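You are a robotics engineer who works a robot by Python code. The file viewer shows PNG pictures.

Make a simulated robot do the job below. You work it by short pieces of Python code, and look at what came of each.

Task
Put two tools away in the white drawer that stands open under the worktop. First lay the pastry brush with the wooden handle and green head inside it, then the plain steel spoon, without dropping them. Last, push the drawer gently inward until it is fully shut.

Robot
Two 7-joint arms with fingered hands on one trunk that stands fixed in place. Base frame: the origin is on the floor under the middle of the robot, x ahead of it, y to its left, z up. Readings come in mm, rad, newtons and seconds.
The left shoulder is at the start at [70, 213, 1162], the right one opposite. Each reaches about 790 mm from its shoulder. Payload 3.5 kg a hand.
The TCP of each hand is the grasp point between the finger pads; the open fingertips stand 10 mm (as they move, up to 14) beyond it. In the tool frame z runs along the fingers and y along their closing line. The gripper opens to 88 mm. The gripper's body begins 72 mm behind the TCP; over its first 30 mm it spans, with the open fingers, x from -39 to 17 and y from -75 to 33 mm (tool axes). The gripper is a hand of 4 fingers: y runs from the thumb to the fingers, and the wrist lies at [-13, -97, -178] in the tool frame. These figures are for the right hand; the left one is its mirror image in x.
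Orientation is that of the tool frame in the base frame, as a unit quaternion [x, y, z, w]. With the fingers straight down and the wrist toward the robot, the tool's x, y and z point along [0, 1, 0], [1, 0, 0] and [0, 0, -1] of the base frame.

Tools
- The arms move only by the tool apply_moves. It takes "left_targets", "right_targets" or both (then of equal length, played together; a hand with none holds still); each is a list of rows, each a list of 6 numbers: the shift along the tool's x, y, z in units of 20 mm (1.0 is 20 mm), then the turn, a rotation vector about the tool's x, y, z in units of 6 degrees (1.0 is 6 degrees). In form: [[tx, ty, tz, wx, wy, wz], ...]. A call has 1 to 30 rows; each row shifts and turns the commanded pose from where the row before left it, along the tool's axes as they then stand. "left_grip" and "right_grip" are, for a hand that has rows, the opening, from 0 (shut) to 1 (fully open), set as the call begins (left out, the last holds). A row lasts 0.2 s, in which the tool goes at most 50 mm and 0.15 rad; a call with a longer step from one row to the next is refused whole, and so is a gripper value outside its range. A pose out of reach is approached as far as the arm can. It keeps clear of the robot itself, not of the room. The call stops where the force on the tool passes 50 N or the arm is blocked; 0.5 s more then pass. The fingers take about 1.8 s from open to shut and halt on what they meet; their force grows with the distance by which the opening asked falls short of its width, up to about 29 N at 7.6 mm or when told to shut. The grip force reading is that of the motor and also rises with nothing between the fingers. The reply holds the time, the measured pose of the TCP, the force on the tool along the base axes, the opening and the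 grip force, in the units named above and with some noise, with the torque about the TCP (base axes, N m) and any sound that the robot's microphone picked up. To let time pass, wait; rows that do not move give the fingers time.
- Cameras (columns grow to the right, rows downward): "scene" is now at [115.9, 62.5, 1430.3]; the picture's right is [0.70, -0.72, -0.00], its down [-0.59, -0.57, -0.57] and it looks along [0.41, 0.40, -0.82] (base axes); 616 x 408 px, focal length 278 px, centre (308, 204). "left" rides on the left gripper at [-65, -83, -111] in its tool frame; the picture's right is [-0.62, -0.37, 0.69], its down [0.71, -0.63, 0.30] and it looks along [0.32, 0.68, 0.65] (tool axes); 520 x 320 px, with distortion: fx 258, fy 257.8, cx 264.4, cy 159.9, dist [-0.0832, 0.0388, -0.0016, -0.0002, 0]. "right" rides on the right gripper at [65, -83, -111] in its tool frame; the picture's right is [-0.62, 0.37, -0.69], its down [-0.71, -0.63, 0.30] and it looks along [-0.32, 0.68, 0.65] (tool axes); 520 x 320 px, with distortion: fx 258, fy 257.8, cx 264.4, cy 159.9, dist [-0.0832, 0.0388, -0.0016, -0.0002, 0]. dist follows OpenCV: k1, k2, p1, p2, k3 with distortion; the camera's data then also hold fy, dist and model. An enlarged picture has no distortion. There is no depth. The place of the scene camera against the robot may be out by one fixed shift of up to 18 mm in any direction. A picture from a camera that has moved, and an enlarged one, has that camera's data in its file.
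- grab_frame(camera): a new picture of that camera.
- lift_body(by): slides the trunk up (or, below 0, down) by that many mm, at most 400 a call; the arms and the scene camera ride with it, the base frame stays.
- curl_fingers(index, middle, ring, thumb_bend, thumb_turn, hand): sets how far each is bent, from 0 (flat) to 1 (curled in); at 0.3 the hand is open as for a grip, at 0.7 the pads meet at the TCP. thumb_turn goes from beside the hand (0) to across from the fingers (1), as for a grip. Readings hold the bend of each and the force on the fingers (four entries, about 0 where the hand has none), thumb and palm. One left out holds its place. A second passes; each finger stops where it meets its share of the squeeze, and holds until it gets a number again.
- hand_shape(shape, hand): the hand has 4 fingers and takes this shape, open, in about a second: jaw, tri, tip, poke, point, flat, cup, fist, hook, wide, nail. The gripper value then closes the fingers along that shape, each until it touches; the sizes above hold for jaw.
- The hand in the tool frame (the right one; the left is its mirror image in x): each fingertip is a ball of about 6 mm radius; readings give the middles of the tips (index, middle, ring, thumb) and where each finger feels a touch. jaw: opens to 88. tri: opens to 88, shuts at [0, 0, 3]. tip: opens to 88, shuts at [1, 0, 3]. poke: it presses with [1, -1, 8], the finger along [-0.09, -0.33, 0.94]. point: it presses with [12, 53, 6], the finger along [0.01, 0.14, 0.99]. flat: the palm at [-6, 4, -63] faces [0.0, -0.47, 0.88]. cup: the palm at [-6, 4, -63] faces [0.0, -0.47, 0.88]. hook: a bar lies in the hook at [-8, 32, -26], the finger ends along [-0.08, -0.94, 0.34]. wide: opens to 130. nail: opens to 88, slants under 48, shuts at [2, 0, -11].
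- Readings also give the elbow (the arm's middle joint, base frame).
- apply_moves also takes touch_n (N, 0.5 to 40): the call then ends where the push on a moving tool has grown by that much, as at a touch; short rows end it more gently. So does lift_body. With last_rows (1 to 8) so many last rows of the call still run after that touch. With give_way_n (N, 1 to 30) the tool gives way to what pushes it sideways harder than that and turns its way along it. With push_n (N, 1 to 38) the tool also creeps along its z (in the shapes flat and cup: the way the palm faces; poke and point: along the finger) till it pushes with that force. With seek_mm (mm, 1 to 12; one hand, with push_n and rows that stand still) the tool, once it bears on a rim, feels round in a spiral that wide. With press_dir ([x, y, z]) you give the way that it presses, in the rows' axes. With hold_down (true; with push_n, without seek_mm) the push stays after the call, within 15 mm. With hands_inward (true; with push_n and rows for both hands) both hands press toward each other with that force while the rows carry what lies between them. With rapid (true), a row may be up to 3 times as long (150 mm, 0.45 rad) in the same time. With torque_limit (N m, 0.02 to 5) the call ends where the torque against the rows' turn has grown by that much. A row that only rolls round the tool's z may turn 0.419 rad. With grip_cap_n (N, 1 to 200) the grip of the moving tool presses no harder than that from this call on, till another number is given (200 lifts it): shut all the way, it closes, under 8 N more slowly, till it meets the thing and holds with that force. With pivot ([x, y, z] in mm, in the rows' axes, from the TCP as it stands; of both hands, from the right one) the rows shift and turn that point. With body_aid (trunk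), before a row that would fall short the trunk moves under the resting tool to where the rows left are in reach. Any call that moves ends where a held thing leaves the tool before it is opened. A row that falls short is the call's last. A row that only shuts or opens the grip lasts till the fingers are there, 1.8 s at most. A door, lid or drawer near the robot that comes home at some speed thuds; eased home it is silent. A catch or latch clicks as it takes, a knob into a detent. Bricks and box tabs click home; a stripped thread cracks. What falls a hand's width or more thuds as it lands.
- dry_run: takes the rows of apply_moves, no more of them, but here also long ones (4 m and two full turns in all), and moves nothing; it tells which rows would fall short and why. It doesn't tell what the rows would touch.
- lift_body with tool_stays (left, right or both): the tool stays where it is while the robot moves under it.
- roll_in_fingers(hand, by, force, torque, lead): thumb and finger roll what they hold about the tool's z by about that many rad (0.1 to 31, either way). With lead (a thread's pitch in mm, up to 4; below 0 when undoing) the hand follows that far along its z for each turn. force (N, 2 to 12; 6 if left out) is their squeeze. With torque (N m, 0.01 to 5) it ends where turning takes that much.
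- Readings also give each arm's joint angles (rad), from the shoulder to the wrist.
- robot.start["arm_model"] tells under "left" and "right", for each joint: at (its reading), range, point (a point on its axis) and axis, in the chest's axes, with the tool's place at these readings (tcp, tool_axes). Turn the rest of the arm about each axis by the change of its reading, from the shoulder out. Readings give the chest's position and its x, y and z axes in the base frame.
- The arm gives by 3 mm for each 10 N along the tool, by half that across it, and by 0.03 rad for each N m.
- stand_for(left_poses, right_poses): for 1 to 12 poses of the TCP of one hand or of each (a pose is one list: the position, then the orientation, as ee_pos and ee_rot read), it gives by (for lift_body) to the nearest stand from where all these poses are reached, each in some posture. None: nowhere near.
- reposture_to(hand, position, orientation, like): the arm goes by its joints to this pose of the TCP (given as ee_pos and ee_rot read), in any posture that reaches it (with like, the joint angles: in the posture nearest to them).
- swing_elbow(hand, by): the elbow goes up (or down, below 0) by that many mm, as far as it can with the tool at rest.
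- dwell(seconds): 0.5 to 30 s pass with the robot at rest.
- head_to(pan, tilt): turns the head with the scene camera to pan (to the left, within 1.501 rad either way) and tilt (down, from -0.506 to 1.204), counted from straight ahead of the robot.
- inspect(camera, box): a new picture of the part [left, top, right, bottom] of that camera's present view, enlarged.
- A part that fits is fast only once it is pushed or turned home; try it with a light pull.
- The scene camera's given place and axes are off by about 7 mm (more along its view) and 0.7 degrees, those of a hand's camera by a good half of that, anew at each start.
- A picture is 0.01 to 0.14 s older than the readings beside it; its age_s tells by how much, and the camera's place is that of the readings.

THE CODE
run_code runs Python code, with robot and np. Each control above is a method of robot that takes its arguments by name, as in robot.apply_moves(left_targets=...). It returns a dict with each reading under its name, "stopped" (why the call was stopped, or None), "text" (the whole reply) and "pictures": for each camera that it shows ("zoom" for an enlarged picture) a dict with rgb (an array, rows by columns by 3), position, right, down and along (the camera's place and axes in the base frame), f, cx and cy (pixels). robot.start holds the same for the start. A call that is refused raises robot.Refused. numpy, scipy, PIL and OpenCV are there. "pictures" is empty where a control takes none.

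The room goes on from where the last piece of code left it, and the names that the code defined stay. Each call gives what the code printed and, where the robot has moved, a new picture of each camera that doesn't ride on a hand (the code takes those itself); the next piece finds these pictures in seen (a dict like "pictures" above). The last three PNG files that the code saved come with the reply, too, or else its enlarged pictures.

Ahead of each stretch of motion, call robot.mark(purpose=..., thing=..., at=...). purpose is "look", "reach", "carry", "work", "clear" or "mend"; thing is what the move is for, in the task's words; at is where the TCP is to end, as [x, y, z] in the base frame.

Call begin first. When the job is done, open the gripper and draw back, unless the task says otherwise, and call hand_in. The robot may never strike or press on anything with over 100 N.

Request:
begin()

```text
The code runs in /workdir/runs/start0.
clock: 0.0
left_ee_pos: [335.5, 451.7, 1140.8]
left_ee_rot: [0.707, 0.707, 0.0, 0.0]
left_ft_force: [0.6, 0.6, 0.2]
left_ft_torque: [0.01, 0.02, -0.01]
left_grip_width: 87.3
left_gripper_force: 0.0
left_shape: jaw
left_bend: [0.3, 0.3, 0.3, 0.3, 0.97]
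left_finger forces: [0.0, 0.0, 0.0, 0.1, 0.1, 0.0]
left_fingertips: [[-4.9, 49.6, 2.4], [9.4, 50.7, 3.0], [22.2, 49.6, 0.9], [-0.1, -50.0, 0.9]]
left_joint angles: [2.836, -0.003, -1.398, 2.07, -1.11, -0.457, -0.55]
left_elbow: [161.8, 237.3, 1441.8]
right_ee_pos: [573.0, 33.7, 1067.3]
right_ee_rot: [0.707, 0.707, 0.0, -0.001]
right_ft_force: [-0.6, -0.1, -0.6]
right_ft_torque: [0.01, -0.01, 0.0]
right_grip_width: 87.7
right_gripper_force: 0.0
right_shape: jaw
right_bend: [0.3, 0.3, 0.3, 0.3, 0.97]
right_finger forces: [0.0, 0.0, 0.0, 0.1, 0.0, 0.0]
right_fingertips: [[5.3, 48.6, 2.6], [-9.5, 49.4, 3.5], [-22.2, 50.4, 0.2], [-0.5, -50.4, 1.6]]
right_joint angles: [2.354, -0.133, 0.885, 1.382, 0.894, -0.257, -0.014]
right_elbow: [290.5, -152.4, 1355.0]
trunk travel left (down, up): [-725.0, 115.0]
chest position: [3.7, 2.1, 1160.4]
chest axes: [[1.0, 0.0, -0.0026], [0.0, 1.0, -0.0014], [0.0026, 0.0014, 1.0]]
head pan, tilt: [0.77, 0.965]
at 0 s; pictures: scene
```

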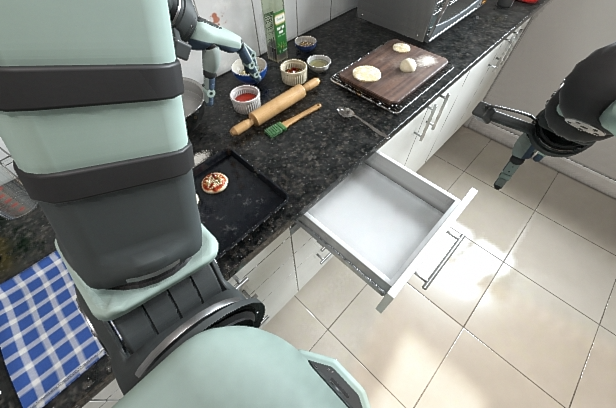

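```python
import numpy as np, json
from PIL import Image
print(robot.start.keys())
print(robot.start['arm_model'])
s=robot.start['pictures']['scene']
print({k:v for k,v in s.items() if k!='rgb'})
def save(p,name,scale=1):
    im=Image.fromarray(np.asarray(p['rgb']).astype(np.uint8))
    if scale!=1: im=im.resize((int(im.width*scale),int(im.height*scale)),Image.LANCZOS)
    im.save(name)
save(s,'scene0.png',2)
L0=robot.grab_frame(camera='left'); R0=robot.grab_frame(camera='right')
print(L0['text'])
save(L0['pictures']['left'],'l0.png',2); save(R0['pictures']['right'],'r0.png',2)
for d in (L0['pictures']['left'],R0['pictures']['right']): print({k:v for k,v in d.items() if k!='rgb'})
```

```text
dict_keys(['stopped', 'text', 'clock', 'left_ee_pos', 'left_ee_rot', 'left_ft_force', 'left_ft_torque', 'left_grip_width', 'left_gripper_force', 'left_shape', 'left_bend', 'left_finger forces', 'left_fingertips', 'left_joint angles', 'left_elbow', 'right_ee_pos', 'right_ee_rot', 'right_ft_force', 'right_ft_torque', 'right_grip_width', 'right_gripper_force', 'right_shape', 'right_bend', 'right_finger forces', 'right_fingertips', 'right_joint angles', 'right_elbow', 'trunk travel left (down, up)', 'chest position', 'chest axes', 'head pan, tilt', 'pictures', 'arm_model'])
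{'left': {'at': [2.83599, -0.00332, -1.39818, 2.06944, -1.1102, -0.4578, -0.5503], 'range': [[-1.15192, 2.96706], [-0.40143, 2.56563], [-2.56563, 2.56563], [0.03491, 2.51327], [-1.46608, 1.46608], [-2.00713, 2.00713], [-3.00197, 3.00197]], 'point': [[67.0, 143.7, 0.5], [67.0, 211.2, 0.6], [93.4, 210.8, 85.1], [159.8, 238.3, 280.9], [170.1, 444.1, 194.3], [231.1, 460.9, 159.2], [264.4, 461.0, 115.5]], 'axis': [[0.0, -1.0, -0.0014], [-0.9545, -0.0004, 0.2983], [-0.2983, 0.0047, -0.9545], [-0.9401, 0.1714, 0.2947], [0.3409, 0.467, 0.8159], [0.4159, -0.8533, 0.3146], [-0.6056, -0.0018, 0.7958]], 'slides': [False, False, False, False, False, False, False], 'tcp': [328.8, 448.7, -18.2], 'tool_axes': [[0.0002, 1.0, 0.0024], [1.0, -0.0002, 0.0047], [0.0047, 0.0024, -1.0]]}, 'right': {'at': [2.3548, -0.13282, 0.88418, 1.3816, 0.89431, -0.25604, -0.01414], 'range': [[-1.15192, 2.96706], [-0.40143, 2.56563], [-2.56563, 2.56563], [0.03491, 2.51327], [-1.46608, 1.46608], [-2.00713, 2.00713], [-3.00197, 3.00197]], 'point': [[67.0, -147.1, 0.1], [67.0, -214.6, 0.0], [128.9, -202.9, 62.2], [284.4, -153.6, 192.2], [413.4, 18.4, 131.2], [470.3, 18.3, 86.6], [503.6, 18.4, 42.8]], 'axis': [[0.0, -1.0, -0.0014], [0.708, 0.001, -0.7062], [0.7, 0.1314, 0.7019], [-0.6068, 0.6277, 0.4876], [-0.6167, 0.0152, -0.787], [-0.0111, -0.9999, -0.0107], [0.6052, 0.0018, -0.7961]], 'slides': [False, False, False, False, False, False, False], 'tcp': [567.9, 31.3, -90.8], 'tool_axes': [[-0.0002, 1.0, 0.0021], [1.0, 0.0002, 0.0043], [0.0043, 0.0021, -1.0]]}}
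{'position': array([ 115.9,   62.5, 1430.3]), 'right': array([ 0.6963, -0.7177, -0.0008]), 'down': array([-0.5915, -0.5732, -0.5671]), 'along': array([ 0.4065,  0.3953, -0.8237]), 'f': 278.0, 'cx': 308.0, 'cy': 204.0, 'age_s': 0.031}
taken
{'position': array([ 252.4,  386.9, 1251.5]), 'right': array([-0.37  , -0.62  , -0.6918]), 'down': array([-0.6303,  0.7146, -0.3033]), 'along': array([ 0.6825,  0.3238, -0.6553]), 'f': 258.0, 'cx': 264.4, 'cy': 159.9, 'fy': 257.8, 'dist': array([-0.0832,  0.0388, -0.0016, -0.0002,  0.    ]), 'model': 'radial', 'age_s': 0.041}
{'position': array([ 488.8,   99.4, 1178.4]), 'right': array([ 0.368 , -0.6207,  0.6923]), 'down': array([-0.6305, -0.7138, -0.3048]), 'along': array([ 0.6834, -0.3244, -0.6541]), 'f': 258.0, 'cx': 264.4, 'cy': 159.9, 'fy': 257.8, 'dist': array([-0.0832,  0.0388, -0.0016, -0.0002,  0.    ]), 'model': 'radial', 'age_s': 0.021}
at 0 s; pictures: scene0.png, l0.png, r0.png
```

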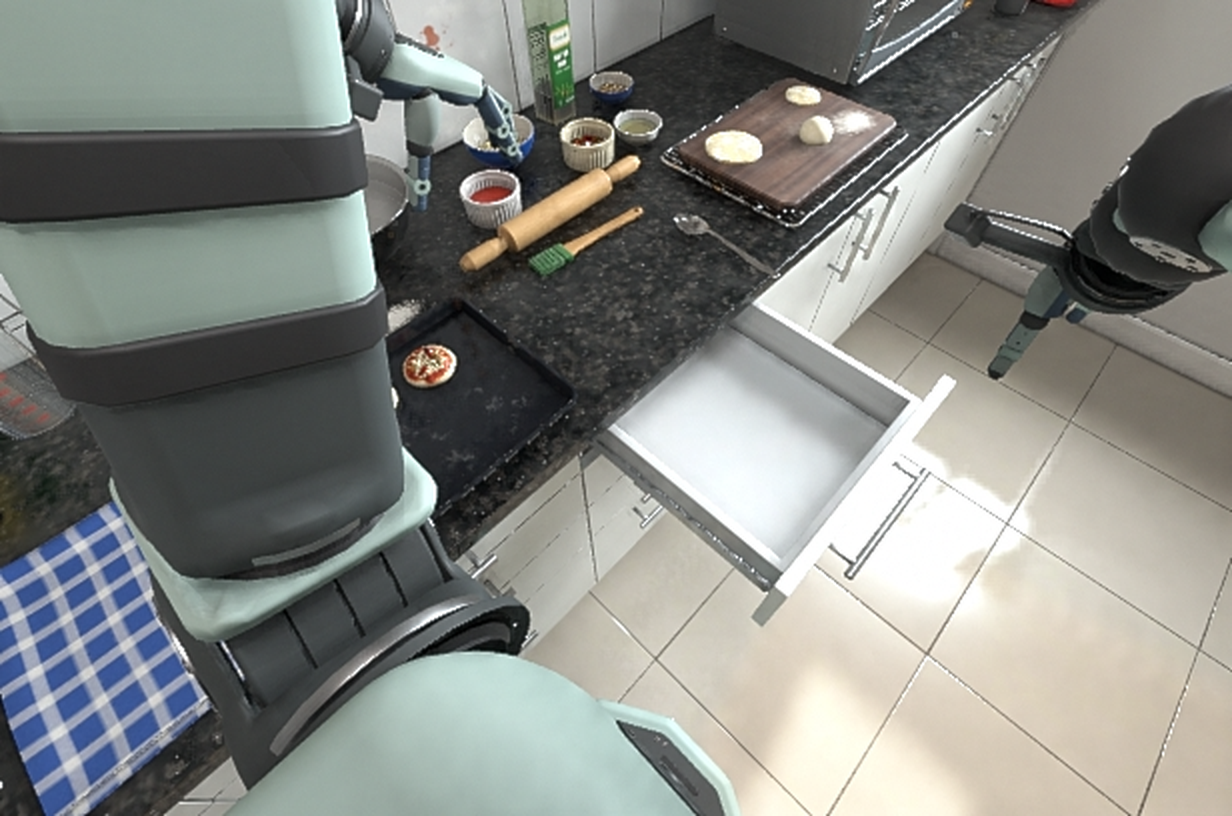

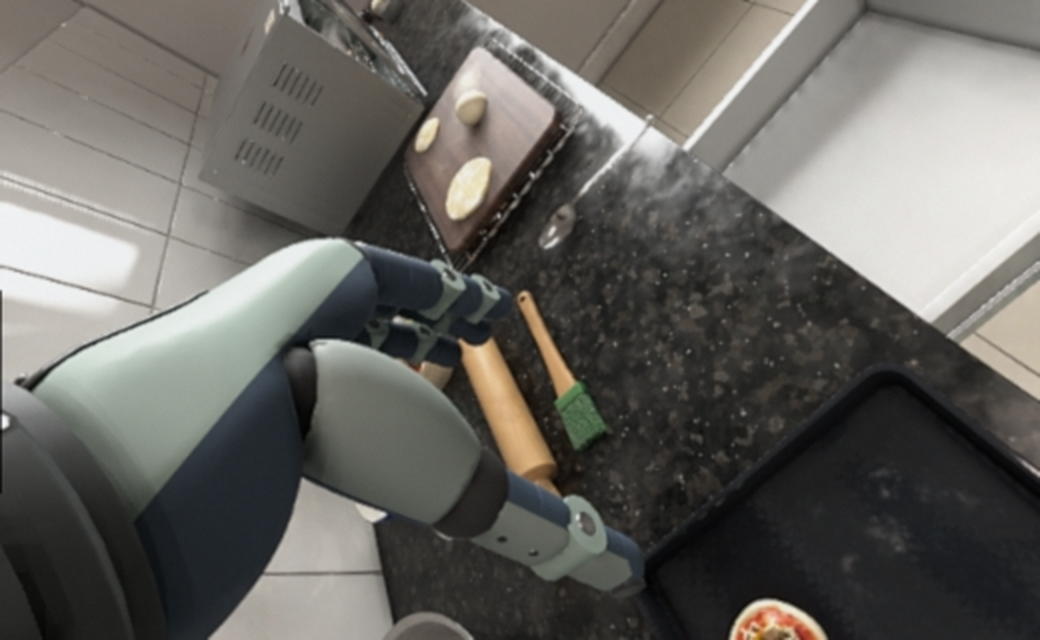

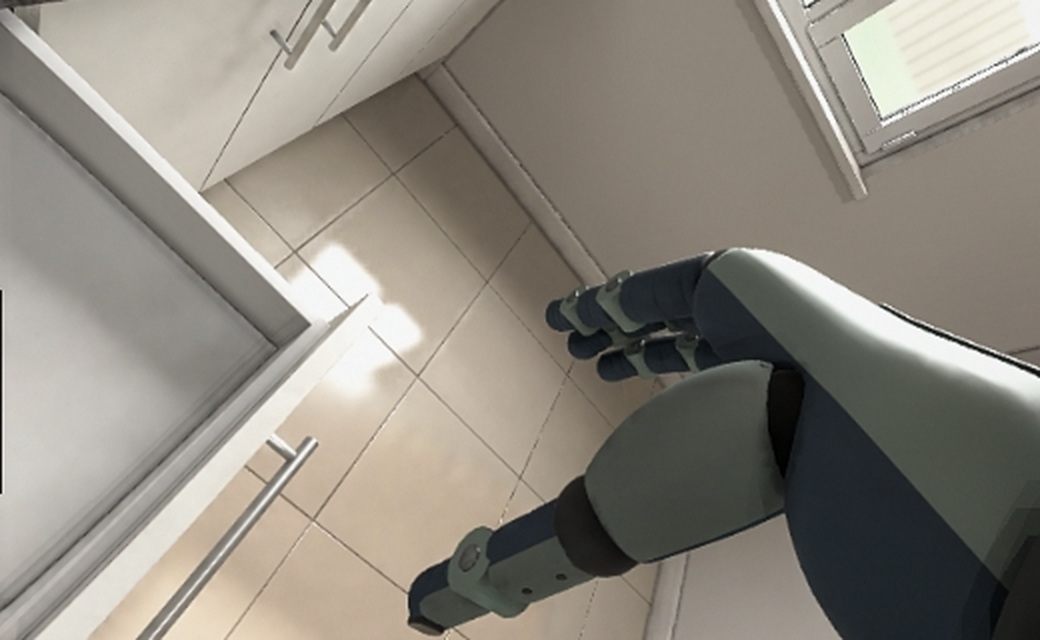

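```python
def insp(cam,box,name):
    r=robot.inspect(camera=cam,box=box)
    p=list(r['pictures'].values())[0]
    print(name,r['pictures'].keys(),p['rgb'].shape,{k:v for k,v in p.items() if k!='rgb'})
    save(p,name)
    return p
Z1=insp('scene',[250,85,400,160],'z1.png')
Z2=insp('left',[240,40,360,240],'z2.png')
Z3=insp('scene',[285,135,495,325],'z3.png')
```

```text
z1.png dict_keys(['zoom']) (408, 616, 3) {'position': array([ 115.9,   62.5, 1430.3]), 'right': array([ 0.6963, -0.7177, -0.0008]), 'down': array([-0.5915, -0.5732, -0.5671]), 'along': array([ 0.4065,  0.3953, -0.8237]), 'f': 1141.5, 'cx': 238.2, 'cy': 538.7, 'age_s': 0.031}
z2.png dict_keys(['zoom']) (321, 520, 3) {'position': array([ 252.4,  386.9, 1251.5]), 'right': array([-0.37  , -0.62  , -0.6918]), 'down': array([-0.6303,  0.7146, -0.3033]), 'along': array([ 0.6825,  0.3238, -0.6553]), 'f': 404.8, 'cx': 202.4, 'cy': 192.5, 'age_s': 0.041}
z3.png dict_keys(['zoom']) (408, 616, 3) {'position': array([ 115.9,   62.5, 1430.3]), 'right': array([ 0.6963, -0.7177, -0.0008]), 'down': array([-0.5915, -0.5732, -0.5671]), 'along': array([ 0.4065,  0.3953, -0.8237]), 'f': 596.9, 'cx': 131.9, 'cy': 148.2, 'age_s': 0.031}
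at 0 s; pictures: z1.png, z2.png, z3.png
```

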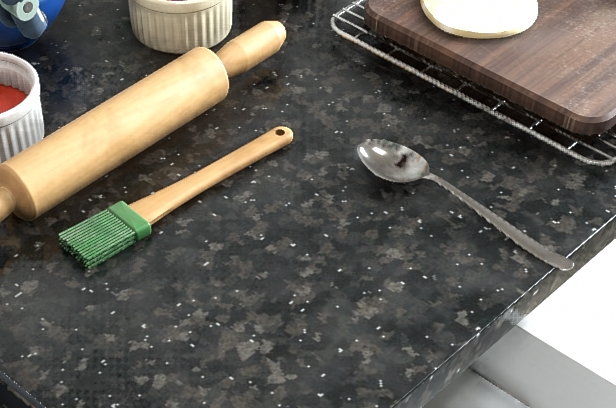

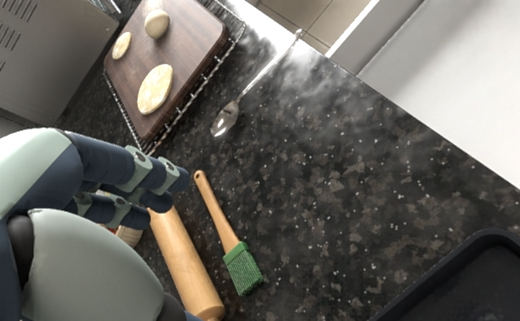

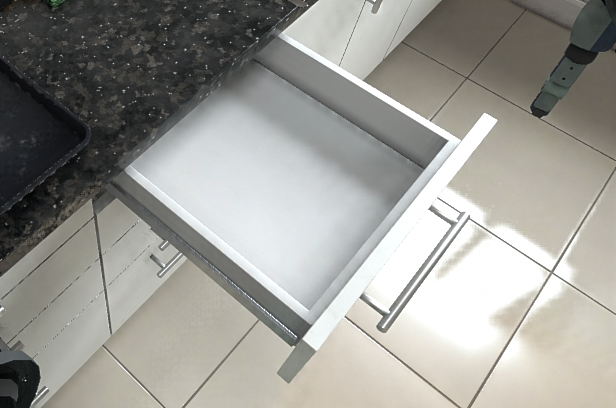

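```python
def insp(cam,box,name,scale=2):
    r=robot.inspect(camera=cam,box=box)
    p=list(r['pictures'].values())[0]
    print(name,p['rgb'].shape,{k:v for k,v in p.items() if k in('f','cx','cy','position')})
    save(p,name,scale)
    return p
Zb=insp('scene',[255,90,335,145],'zb.png')
Zlb=insp('left',[235,140,325,230],'zlb.png')
Zs=insp('scene',[325,95,400,145],'zs.png')
```

```text
zb.png (408, 616, 3) {'position': array([ 115.9,   62.5, 1430.3]), 'f': 2062.0, 'cx': 404.4, 'cy': 845.7}
zlb.png (321, 520, 3) {'position': array([ 252.4,  386.9, 1251.5]), 'f': 910.6, 'cx': 204.0, 'cy': 70.4}
zs.png (408, 616, 3) {'position': array([ 115.9,   62.5, 1430.3]), 'f': 2268.2, 'cx': -136.7, 'cy': 889.4}
at 0 s; pictures: zb.png, zlb.png, zs.png
```

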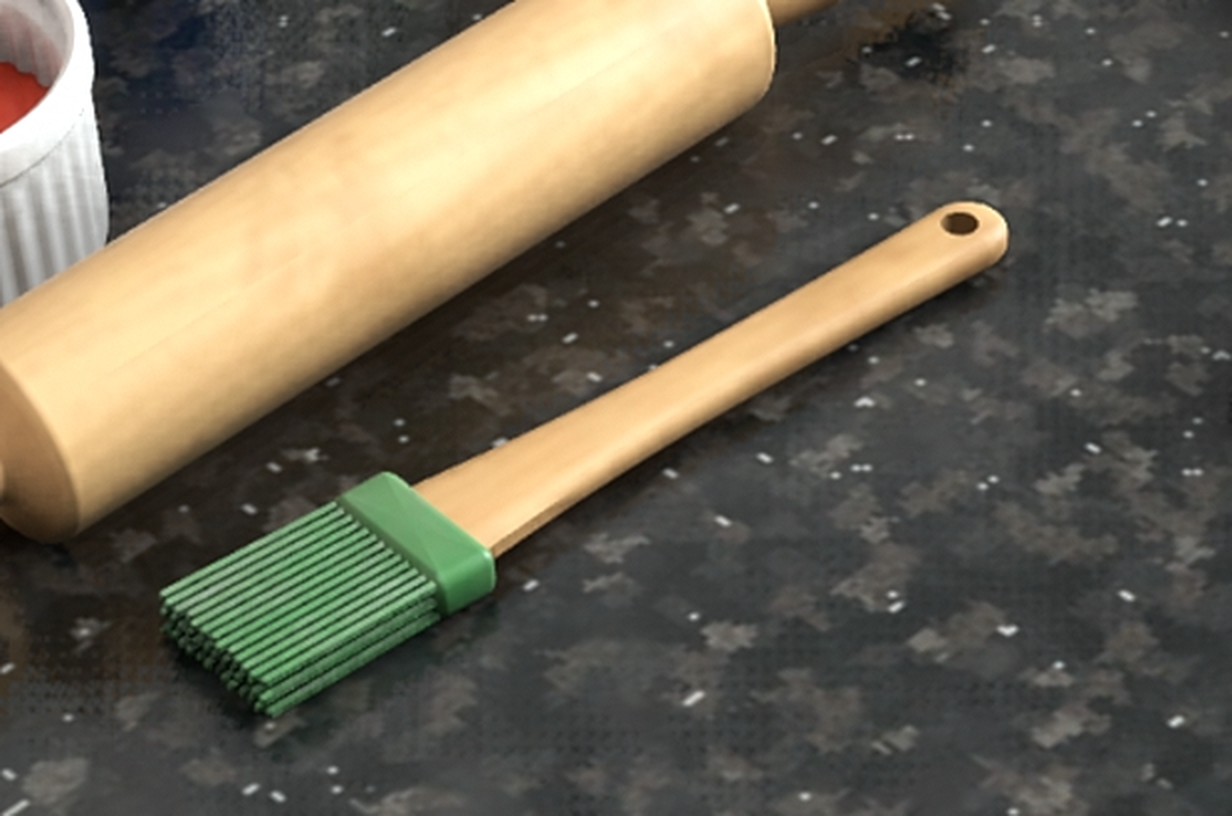

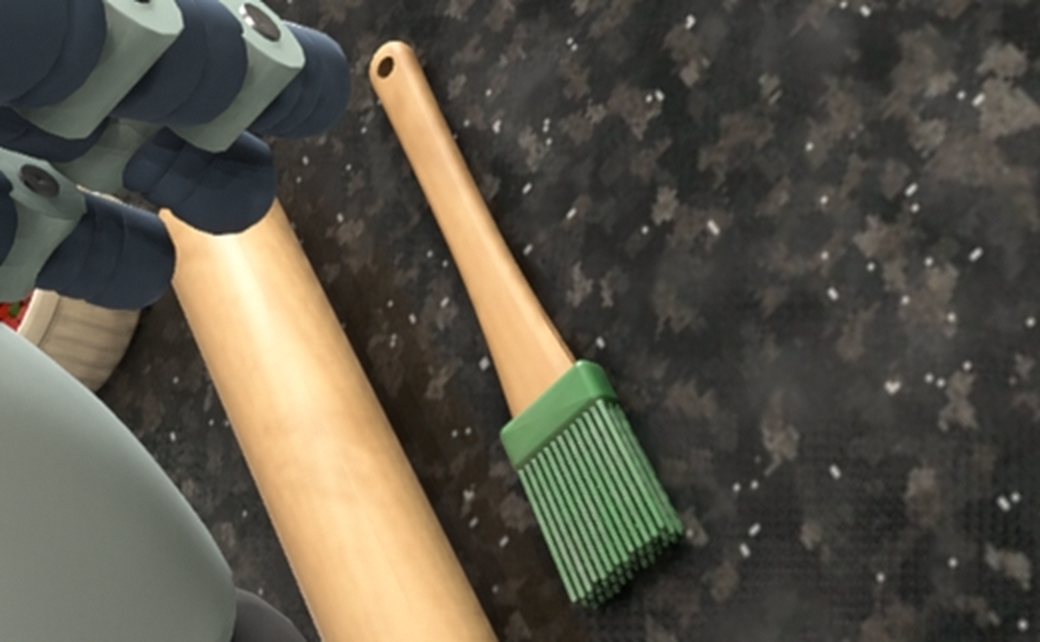

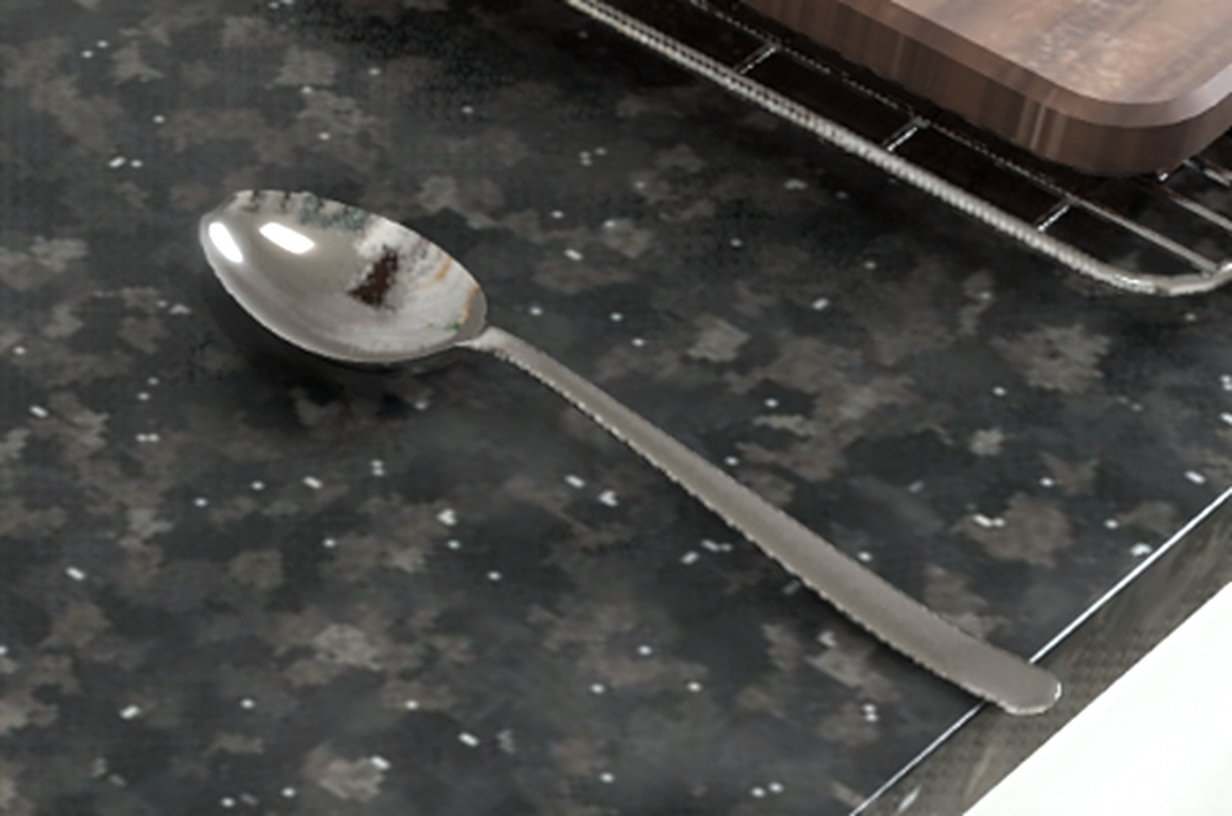

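```python
Zls=insp('left',[255,50,345,130],'zls.png')
Zld=insp('left',[330,0,520,200],'zld.png')
Zrd=insp('right',[0,0,220,320],'zrd.png')
```

```text
zls.png (321, 520, 3) {'position': array([ 252.4,  386.9, 1251.5]), 'f': 1009.0, 'cx': 117.6, 'cy': 438.0}
zld.png (321, 520, 3) {'position': array([ 252.4,  386.9, 1251.5]), 'f': 396.3, 'cx': 95.2, 'cy': 255.6}
zrd.png (321, 520, 3) {'position': array([ 488.8,   99.4, 1178.4]), 'f': 247.8, 'cx': 265.4, 'cy': 159.6}
at 0 s; pictures: zls.png, zld.png, zrd.png
```

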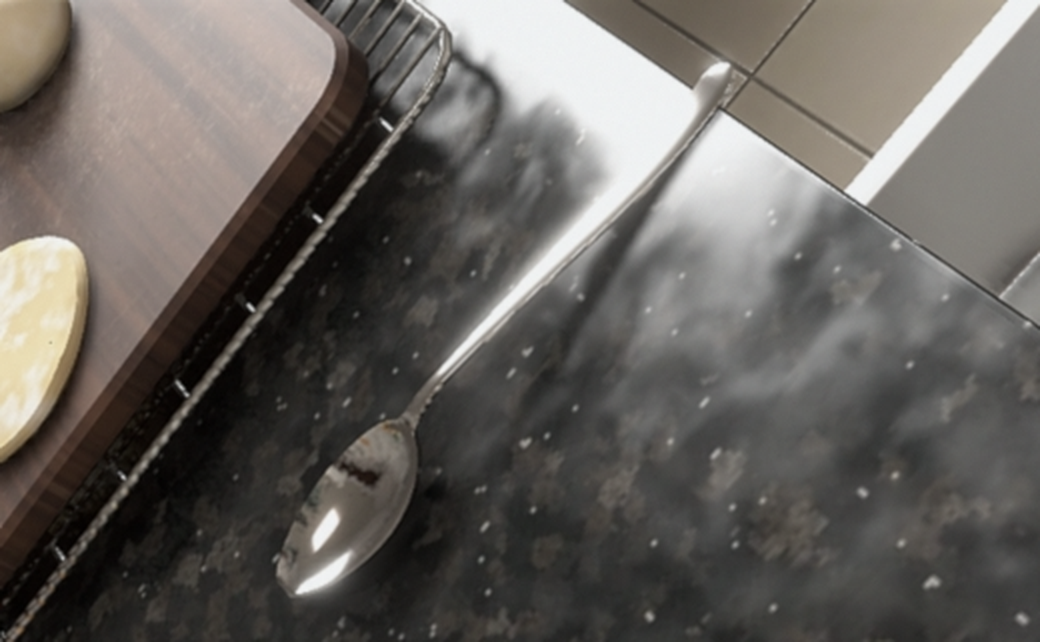

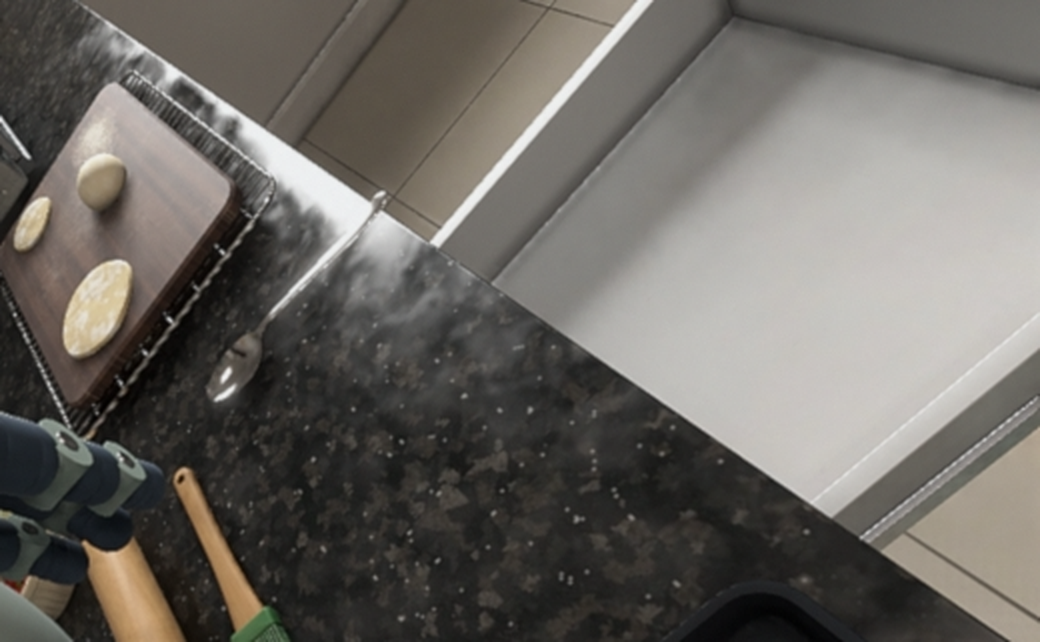

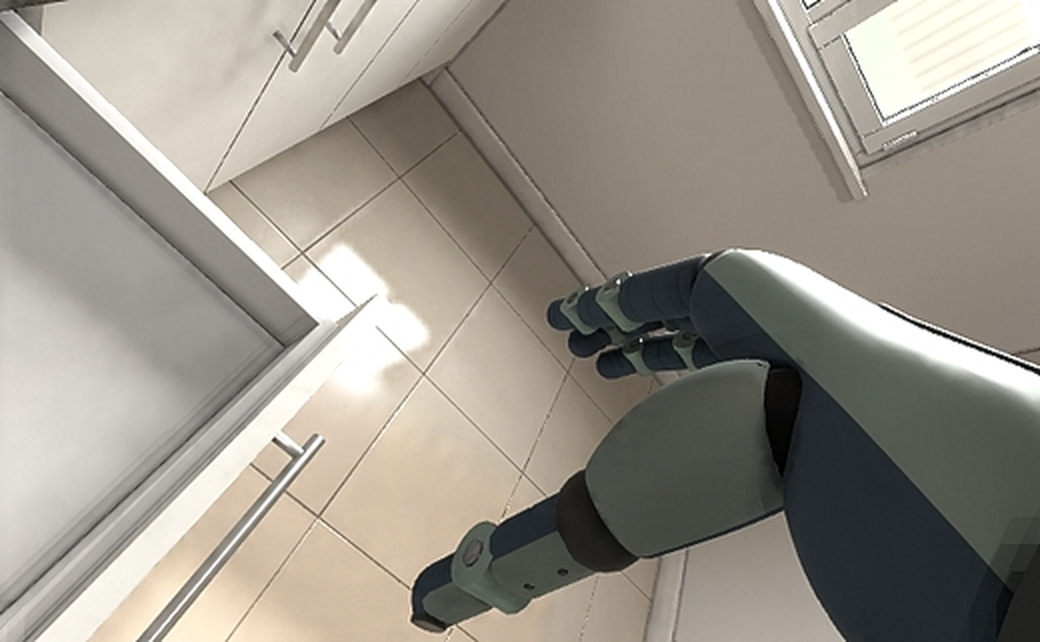

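```python
import cv2
def ray(p,u,v,sc=1):
    u=(u+0.5)/sc-0.5 if sc!=1 else u; v=(v+0.5)/sc-0.5 if sc!=1 else v
    f=p['f']; fy=p.get('fy',f) or f
    if p.get('dist') is not None:
        K=np.array([[f,0,p['cx']],[0,fy,p['cy']],[0,0,1.]])
        x,y=cv2.undistortPoints(np.array([[[u,v]]],float),K,np.array(p['dist']))[0,0]
    else: x,y=(u-p['cx'])/f,(v-p['cy'])/fy
    d=np.array(p['right'])*x+np.array(p['down'])*y+np.array(p['along'])
    return np.array(p['position'],float),d/np.linalg.norm(d)
def tri(*rays):
    A=np.zeros((3,3));b=np.zeros(3)
    for o,d in rays:
        M=np.eye(3)-np.outer(d,d);A+=M;b+=M@o
    X=np.linalg.solve(A,b)
    return X.round(1),[round(float(np.linalg.norm(np.cross(X-o,d))),1) for o,d in rays]
def onz(r,z):
    o,d=r; return (o+d*(z-o[2])/d[2]).round(1)
def proj(p,X):
    q=np.array(X,float)-p['position']; x=q@p['right']/(q@p['along']); y=q@p['down']/(q@p['along'])
    if p.get('dist') is not None:
        k1,k2,p1,p2,k3=p['dist']; r2=x*x+y*y; c=1+k1*r2+k2*r2*r2
        x,y=x*c+2*p1*x*y+p2*(r2+2*x*x),y*c+p1*(r2+2*y*y)+2*p2*x*y
    return np.array([p['cx']+p['f']*x,p['cy']+(p.get('fy') or p['f'])*y])
print('hole',tri(ray(Zb,959,223,2),ray(Zlb,386,67,2)))
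print('ferr a',tri(ray(Zb,388,473,2),ray(Zlb,501,433,2)))
print('ferr b',tri(ray(Zb,490,552,2),ray(Zlb,580,365,2)))
print('bris a',tri(ray(Zb,162,596,2),ray(Zlb,572,600,2)))
print('bris b',tri(ray(Zb,262,700,2),ray(Zlb,662,535,2)))
print('sp end',tri(ray(Zs,1050,700,2),ray(Zls,722,65,2)))
print('sp neck',tri(ray(Zs,478,340,2),ray(Zls,412,415,2)))
print('sp tip',tri(ray(Zs,205,215,2),ray(Zls,285,590,2)))
print('dr front far corner',tri(ray(Z3,497,119),ray(Zrd,377,296,2)))
print('handle far end',tri(ray(Z3,466,215),ray(Zrd,318,437,2)))
print('inner bottom far front',tri(ray(Z3,424,168),ray(Zld,734,15,2),ray(Zrd,284,345,2)))
print('inner bottom far front LR',tri(ray(Zld,734,15,2),ray(Zrd,284,345,2)))
print('inner top far front',tri(ray(Z3,449,141),ray(Zrd,319,324,2)))
```

```text
hole (array([678.7, 567. , 878.7]), [5.0, 5.0])
ferr a (array([533.2, 587.8, 888.3]), [3.4, 3.4])
ferr b (array([532.8, 558.5, 885.3]), [3.8, 3.8])
bris a (array([477.2, 590.3, 891.7]), [2.1, 2.1])
bris b (array([479.5, 565.4, 879.8]), [1.7, 1.7])
sp end (array([724.7, 324.7, 866. ]), [3.9, 3.9])
sp neck (array([711.7, 448.6, 883.5]), [4.5, 4.5])
sp tip (array([705.7, 509.9, 883. ]), [4.1, 4.1])
dr front far corner (array([690.7,  59.5, 895. ]), [8.0, 8.0])
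handle far end (array([625.1,  15.5, 809.5]), [2.5, 2.5])
inner bottom far front (array([698.4,  83. , 743.2]), [8.0, 6.3, 10.0])
inner bottom far front LR (array([700.4,  80.9, 732.7]), [7.0, 7.0])
inner top far front (array([662.9,  77.4, 859.6]), [0.3, 0.3])
at 0 s; pictures: none, as the robot has not moved
```

```python
from scipy.spatial.transform import Rotation as Rot
S=robot.start
def pose(r,h): return np.array(r[h+'_ee_pos'],float),Rot.from_quat(r[h+'_ee_rot']).as_matrix()
def tips(r,h):
    p,R=pose(r,h); return np.array([p+R@np.array(t) for t in r[h+'_fingertips']])
from PIL import ImageDraw
def overlay(p,pts,name,sc=2,rad=6,lines=()):
    im=Image.fromarray(np.asarray(p['rgb']).astype(np.uint8)); im=im.resize((im.width*sc,im.height*sc),Image.LANCZOS)
    d=ImageDraw.Draw(im)
    for X in pts:
        u=(proj(p,X)+0.5)*sc-0.5; dep=(np.array(X)-p['position'])@p['along']; r=max(2,rad*p['f']/dep*sc)
        d.ellipse([u[0]-r,u[1]-r,u[0]+r,u[1]+r],outline=(255,0,0))
    for A,B in lines:
        q=[tuple((proj(p,np.array(A)*(1-t)+np.array(B)*t)+0.5)*sc-0.5) for t in np.linspace(0,1,20)]
        d.line(q,fill=(255,0,0))
    im.save(name)
Zt1=insp('scene',[170,30,280,110],'t.png'); Zt2=insp('scene',[470,130,570,200],'t.png')
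overlay(Zt1,tips(S,'left'),'t1.png'); overlay(Zt2,tips(S,'right'),'t2.png')
Zt3=insp('left',[150,110,350,310],'t.png'); overlay(Zt3,tips(S,'left'),'t3.png')
import os; os.remove('t.png')
```

```text
t.png (408, 616, 3) {'position': array([ 115.9,   62.5, 1430.3]), 'f': 1417.6, 'cx': 731.3, 'cy': 887.4}
t.png (408, 616, 3) {'position': array([ 115.9,   62.5, 1430.3]), 'f': 1620.1, 'cx': -927.7, 'cy': 431.3}
t.png (321, 520, 3) {'position': array([ 252.4,  386.9, 1251.5]), 'f': 400.3, 'cx': 283.3, 'cy': 78.5}
at 0 s; pictures: t1.png, t2.png, t3.png
```

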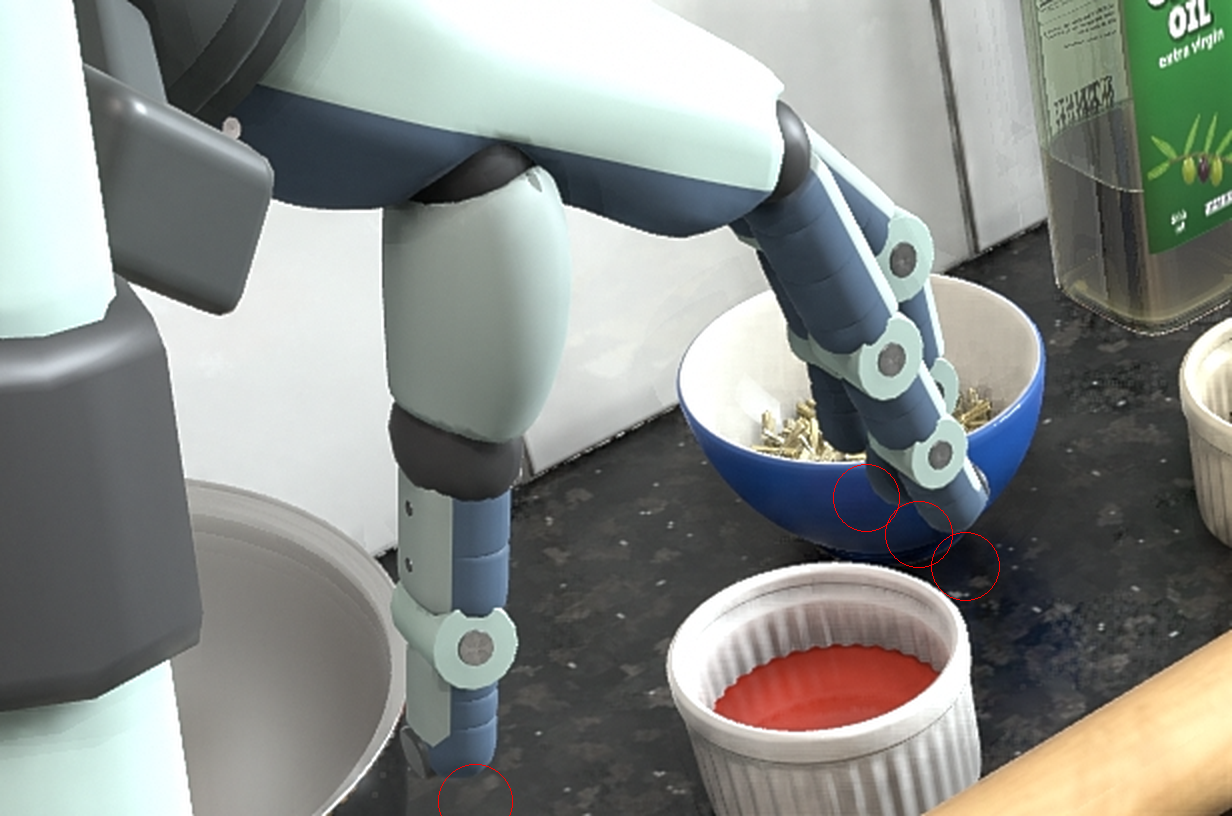

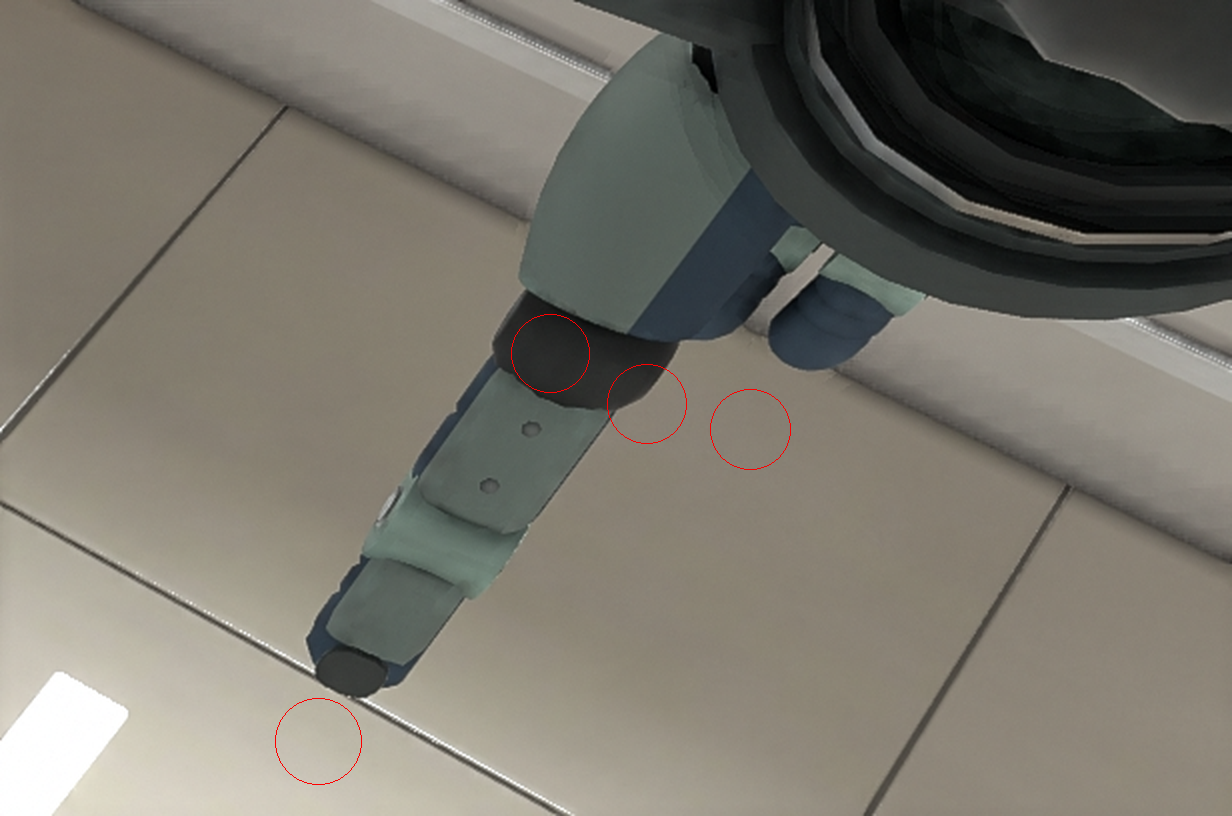

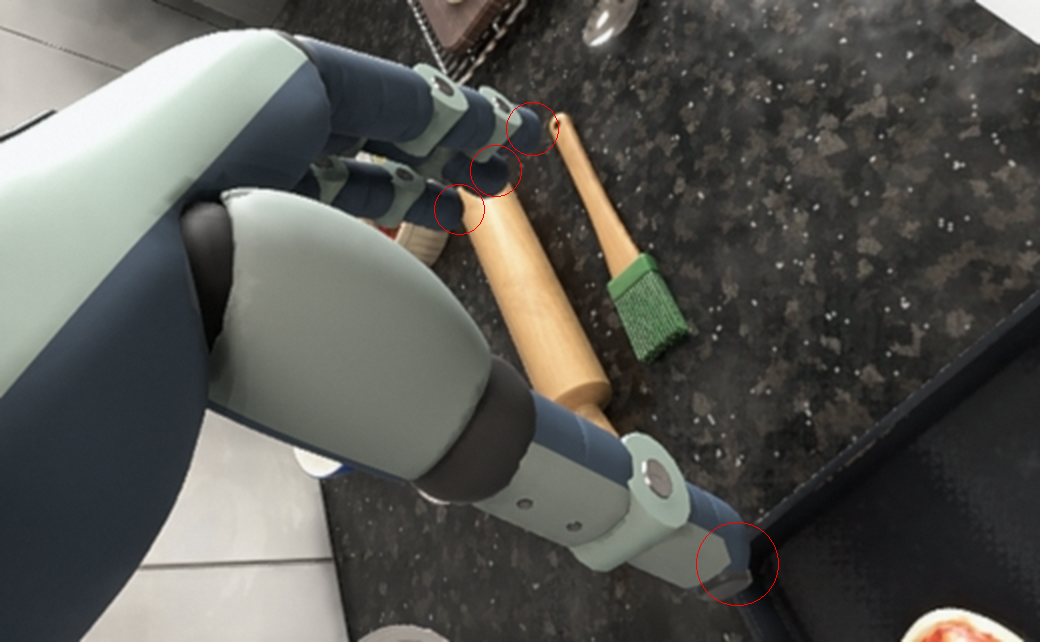

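```python
def grab(cam,box=None):
    r=robot.inspect(camera=cam,box=box) if box is not None else robot.grab_frame(camera=cam)
    return list(r['pictures'].values())[0]
def projN(p,X):
    q=X-p['position']; z=q@p['along']; x=q@p['right']/z; y=q@p['down']/z
    if p.get('dist') is not None:
        k1,k2,p1,p2,k3=p['dist']; r2=x*x+y*y; c=1+k1*r2+k2*r2*r2
        x,y=x*c+2*p1*x*y+p2*(r2+2*x*x),y*c+p1*(r2+2*y*y)+2*p2*x*y
    return p['cx']+p['f']*x,p['cy']+(p.get('fy') or p['f'])*y
def ortho(p,z,xr,yr,res=0.5):
    xs=np.arange(xr[0],xr[1],res); ys=np.arange(yr[1],yr[0],-res)
    X,Y=np.meshgrid(xs,ys); P=np.stack([X,Y,np.full_like(X,z)],-1)
    u,v=projN(p,P)
    return cv2.remap(np.asarray(p['rgb']).astype(np.uint8),u.astype(np.float32),v.astype(np.float32),cv2.INTER_CUBIC)
SA=grab('scene',[240,90,400,215]); LA=grab('left',[270,70,470,250])
xr=(400,780);yr=(300,660)
oa=ortho(SA,875,xr,yr); ob=ortho(LA,875,xr,yr)
Image.fromarray(np.hstack([oa,ob])).save('o.png')
```

```text
at 0 s; pictures: o.png
```

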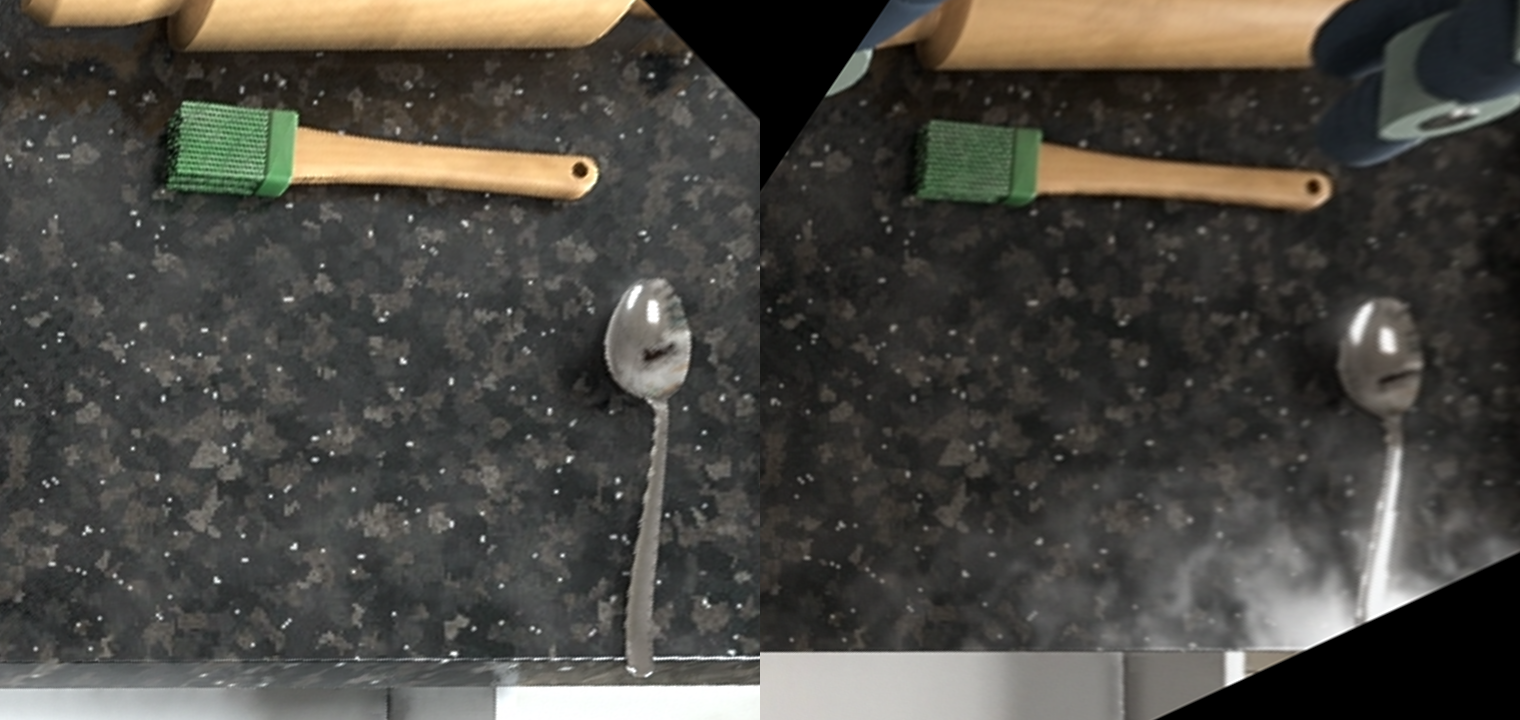

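```python
from scipy.optimize import least_squares
def hp(im):
    g=cv2.cvtColor(im,cv2.COLOR_RGB2GRAY).astype(np.float32); g=np.log(g+10)
    return cv2.GaussianBlur(g,(0,0),1.2)-cv2.GaussianBlur(g,(0,0),8)
def match(pa,pb,z,xr,yr,res=0.5,w=24,s=36,step=30,thr=0.6,ok=None):
    a=ortho(pa,z,xr,yr,res); b=ortho(pb,z,xr,yr,res); A=hp(a);B=hp(b); out=[]
    for i in range(w+s,A.shape[0]-w-s,step):
        for j in range(w+s,A.shape[1]-w-s,step):
            ta=a[i-w:i+w+1,j-w:j+w+1].astype(float)
            if np.percentile(ta.max(-1),90)>150 or (ta.sum(-1)==0).mean()>0.01: continue
            X=np.array([xr[0]+j*res,yr[1]-i*res,z])
            if ok and not ok(X): continue
            c=cv2.matchTemplate(B[i-w-s:i+w+s+1,j-w-s:j+w+s+1],A[i-w:i+w+1,j-w:j+w+1],cv2.TM_CCOEFF_NORMED)
            _,m,_,(cx,cy)=cv2.minMaxLoc(c)
            if m<thr or cx in(0,2*s) or cy in (0,2*s): continue
            dx=0.5*(c[cy,cx-1]-c[cy,cx+1])/(c[cy,cx-1]-2*m+c[cy,cx+1]); dy=0.5*(c[cy-1,cx]-c[cy+1,cx])/(c[cy-1,cx]-2*m+c[cy+1,cx])
            Y=X+np.array([(cx+dx-s)*res,-(cy+dy-s)*res,0])
            out.append((proj(pa,X),proj(pb,Y),X,Y,m))
    return out
M0=match(SA,LA,875,(390,780),(320,640),ok=lambda X:X[1]>348 and not(X[1]>540 and 465<X[0]<715) and not(685<X[0]<760 and X[1]<540))
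print(len(M0)); print(np.array([np.r_[m[2][:2],(m[3]-m[2])[:2],m[4]] for m in M0[::8]]).round(2))
def corr(p,c):
    # c: 3 shift (camera axes) + 3 rotation (camera axes, rad)
    Rm=np.stack([p['right'],p['down'],p['along']],1); U,_,Vt=np.linalg.svd(Rm); Rm=U@Vt
    q=dict(p); q['position']=p['position']+Rm@c[:3]; R2=Rm@Rot.from_rotvec(c[3:6]).as_matrix()
    q['right'],q['down'],q['along']=R2.T; return q
def px(u,v,sc=2): return np.array([(u+.5)/sc-.5,(v+.5)/sc-.5])
def rayp(p,uv): return ray(p,uv[0],uv[1])
def onz_(r,z): o,d=r; return o+d*(z-o[2])/d[2]
TL=tips(S,'left');TR=tips(S,'right')
Zt4=grab('right',[170,110,370,320]); overlay(Zt4,TR,'t4.png')
tipobs=[('scene',Zt1,px(458,740),TL[3]),('scene',Zt1,px(945,497),TL[0]),('scene',Zt1,px(842,425),TL[2]),('scene',Zt2,px(357,650),TR[3]),('scene',Zt2,px(812,330),TR[2]),
 ('left',Zt3,px(520,126),TL[0]),('left',Zt3,px(485,172),TL[1]),('left',Zt3,px(443,207),TL[2]),('left',Zt3,px(715,558),TL[3])]
pairs=[[('scene',Zb,px(959,223)),('left',Zlb,px(386,67))],
 [('scene',Z3,px(466,215,1)),('right',Zrd,px(318,437))],
 [('scene',Z3,px(449,141,1)),('right',Zrd,px(319,324))],
 [('scene',Z3,px(424,168,1)),('left',Zld,px(734,15)),('right',Zrd,px(284,345))]]
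def tri_(rays):
    A=np.zeros((3,3));b=np.zeros(3)
    for o,d in rays:
        M=np.eye(3)-np.outer(d,d);A+=M;b+=M@o
    return np.linalg.solve(A,b)
def unpack(x): return {'scene':x[0:6],'left':x[6:12],'right':x[12:18]},x[18],x[19]
def resid(x):
    C,z,dz=unpack(x); r=[]
    r+=list(C['scene'][:3]/12)+list(C['scene'][3:]/0.008)
    for h in('left','right'): r+=list(C[h][:3]/2.5)+list(C[h][3:]/0.005)
    r.append(dz/2)
    a=corr(SA,C['scene']);b=corr(LA,C['left'])
    for m in M0[::2]: r+=list((onz_(rayp(a,m[0]),z)-onz_(rayp(b,m[1]),z))[:2]/0.7)
    for cam,p,uv,X in tipobs:
        o,d=rayp(corr(p,C[cam]),uv); r+=list(np.cross(X+np.array([0,0,dz])-o,d)/1.2)
    for pr in pairs:
        rs=[rayp(corr(p,C[cam]),uv) for cam,p,uv in pr]; X=tri_(rs)
        for o,d in rs: r+=list(np.cross(X-o,d)/1.5)
    return np.array(r)
x0=np.zeros(20);x0[18]=875
sol=least_squares(resid,x0,loss='soft_l1',x_scale=np.r_[[1,1,1,.002,.002,.002]*3,1,1])
C,ZT,dz=unpack(sol.x); print({k:np.r_[v[:3],np.degrees(v[3:])].round(2) for k,v in C.items()},ZT,dz,sol.cost)
cov=np.linalg.inv(sol.jac.T@sol.jac); print(np.sqrt(np.diag(cov)).round(3))
print(sol.fun[-54:].round(1))
```

```text
234
[[ 4.650e+02  6.100e+02 -4.780e+00 -5.250e+00  8.100e-01]
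 [ 4.650e+02  5.650e+02 -4.810e+00 -3.180e+00  9.000e-01]
 [ 7.350e+02  5.500e+02 -1.610e+01 -3.770e+00  8.300e-01]
 [ 5.250e+02  5.350e+02 -7.210e+00 -2.680e+00  9.100e-01]
 [ 6.450e+02  5.350e+02 -1.213e+01 -3.130e+00  9.200e-01]
 [ 4.950e+02  5.200e+02 -5.880e+00 -2.070e+00  9.200e-01]
 [ 6.150e+02  5.200e+02 -1.079e+01 -2.550e+00  9.300e-01]
 [ 4.650e+02  5.050e+02 -4.570e+00 -1.130e+00  9.300e-01]
 [ 5.850e+02  5.050e+02 -9.620e+00 -1.650e+00  9.300e-01]
 [ 4.350e+02  4.900e+02 -3.040e+00 -8.400e-01  8.400e-01]
 [ 5.550e+02  4.900e+02 -8.410e+00 -1.100e+00  9.300e-01]
 [ 6.750e+02  4.900e+02 -1.322e+01 -1.510e+00  8.400e-01]
 [ 5.250e+02  4.750e+02 -6.890e+00 -5.400e-01  9.600e-01]
 [ 6.450e+02  4.750e+02 -1.209e+01 -6.600e-01  9.200e-01]
 [ 4.950e+02  4.600e+02 -5.550e+00 -8.000e-02  9.100e-01]
 [ 6.150e+02  4.600e+02 -1.089e+01 -3.800e-01  9.000e-01]
 [ 4.650e+02  4.450e+02 -4.340e+00  8.300e-01  9.300e-01]
 [ 5.850e+02  4.450e+02 -9.290e+00  1.900e-01  9.400e-01]
 [ 4.350e+02  4.300e+02 -2.680e+00  1.440e+00  9.400e-01]
 [ 5.550e+02  4.300e+02 -8.150e+00  8.600e-01  9.400e-01]
 [ 6.750e+02  4.300e+02 -1.329e+01  6.800e-01  9.000e-01]
 [ 5.250e+02  4.150e+02 -6.790e+00  1.500e+00  9.500e-01]
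 [ 6.450e+02  4.150e+02 -1.191e+01  1.220e+00  8.300e-01]
 [ 4.950e+02  4.000e+02 -5.160e+00  2.120e+00  9.500e-01]
 [ 6.150e+02  4.000e+02 -1.048e+01  1.920e+00  8.700e-01]
 [ 4.950e+02  3.850e+02 -5.180e+00  2.540e+00  9.100e-01]
 [ 6.150e+02  3.850e+02 -1.051e+01  2.490e+00  7.100e-01]
 [ 5.250e+02  3.700e+02 -6.340e+00  2.800e+00  7.900e-01]
 [ 4.500e+02  3.550e+02 -3.240e+00  3.940e+00  9.300e-01]
 [ 5.700e+02  3.550e+02 -8.620e+00  3.820e+00  7.800e-01]]
{'scene': array([ 3.15,  7.06,  8.85, -0.27, -0.33,  0.51]), 'left': array([ 3.02,  0.84, -3.9 ,  0.1 ,  0.14,  0.5 ]), 'right': array([ 0.56, -1.87,  0.14,  0.2 ,  0.04,  0.06])} 857.6605222033321 -0.09282273208128322 14.012458108963909
[2.493e+00 1.945e+00 2.017e+00 3.000e-03 4.000e-03 2.000e-03 1.539e+00
 1.093e+00 2.162e+00 4.000e-03 4.000e-03 2.000e-03 2.119e+00 2.720e+00
 2.428e+00 6.000e-03 4.000e-03 5.000e-03 3.380e+00 1.810e+00]
[-1.2 -0.4 -1.3 -0.4  0.1 -0.2  0.2 -0.2 -0.   0.5  0.2  0.6 -0.2 -0.6
 -0.3 -0.3  0.  -0.4 -0.1  0.5  0.3  0.6 -0.7  0.2  0.6  1.   0.8  0.1
 -0.2 -0.  -0.1  0.2  0.  -0.3 -0.2 -0.2  0.3  0.1  0.1 -0.  -0.  -0.
  0.   0.   0.   0.3 -0.4  0.2  0.2  0.2  0.1 -0.5  0.2 -0.3]
at 0 s; pictures: t4.png
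```

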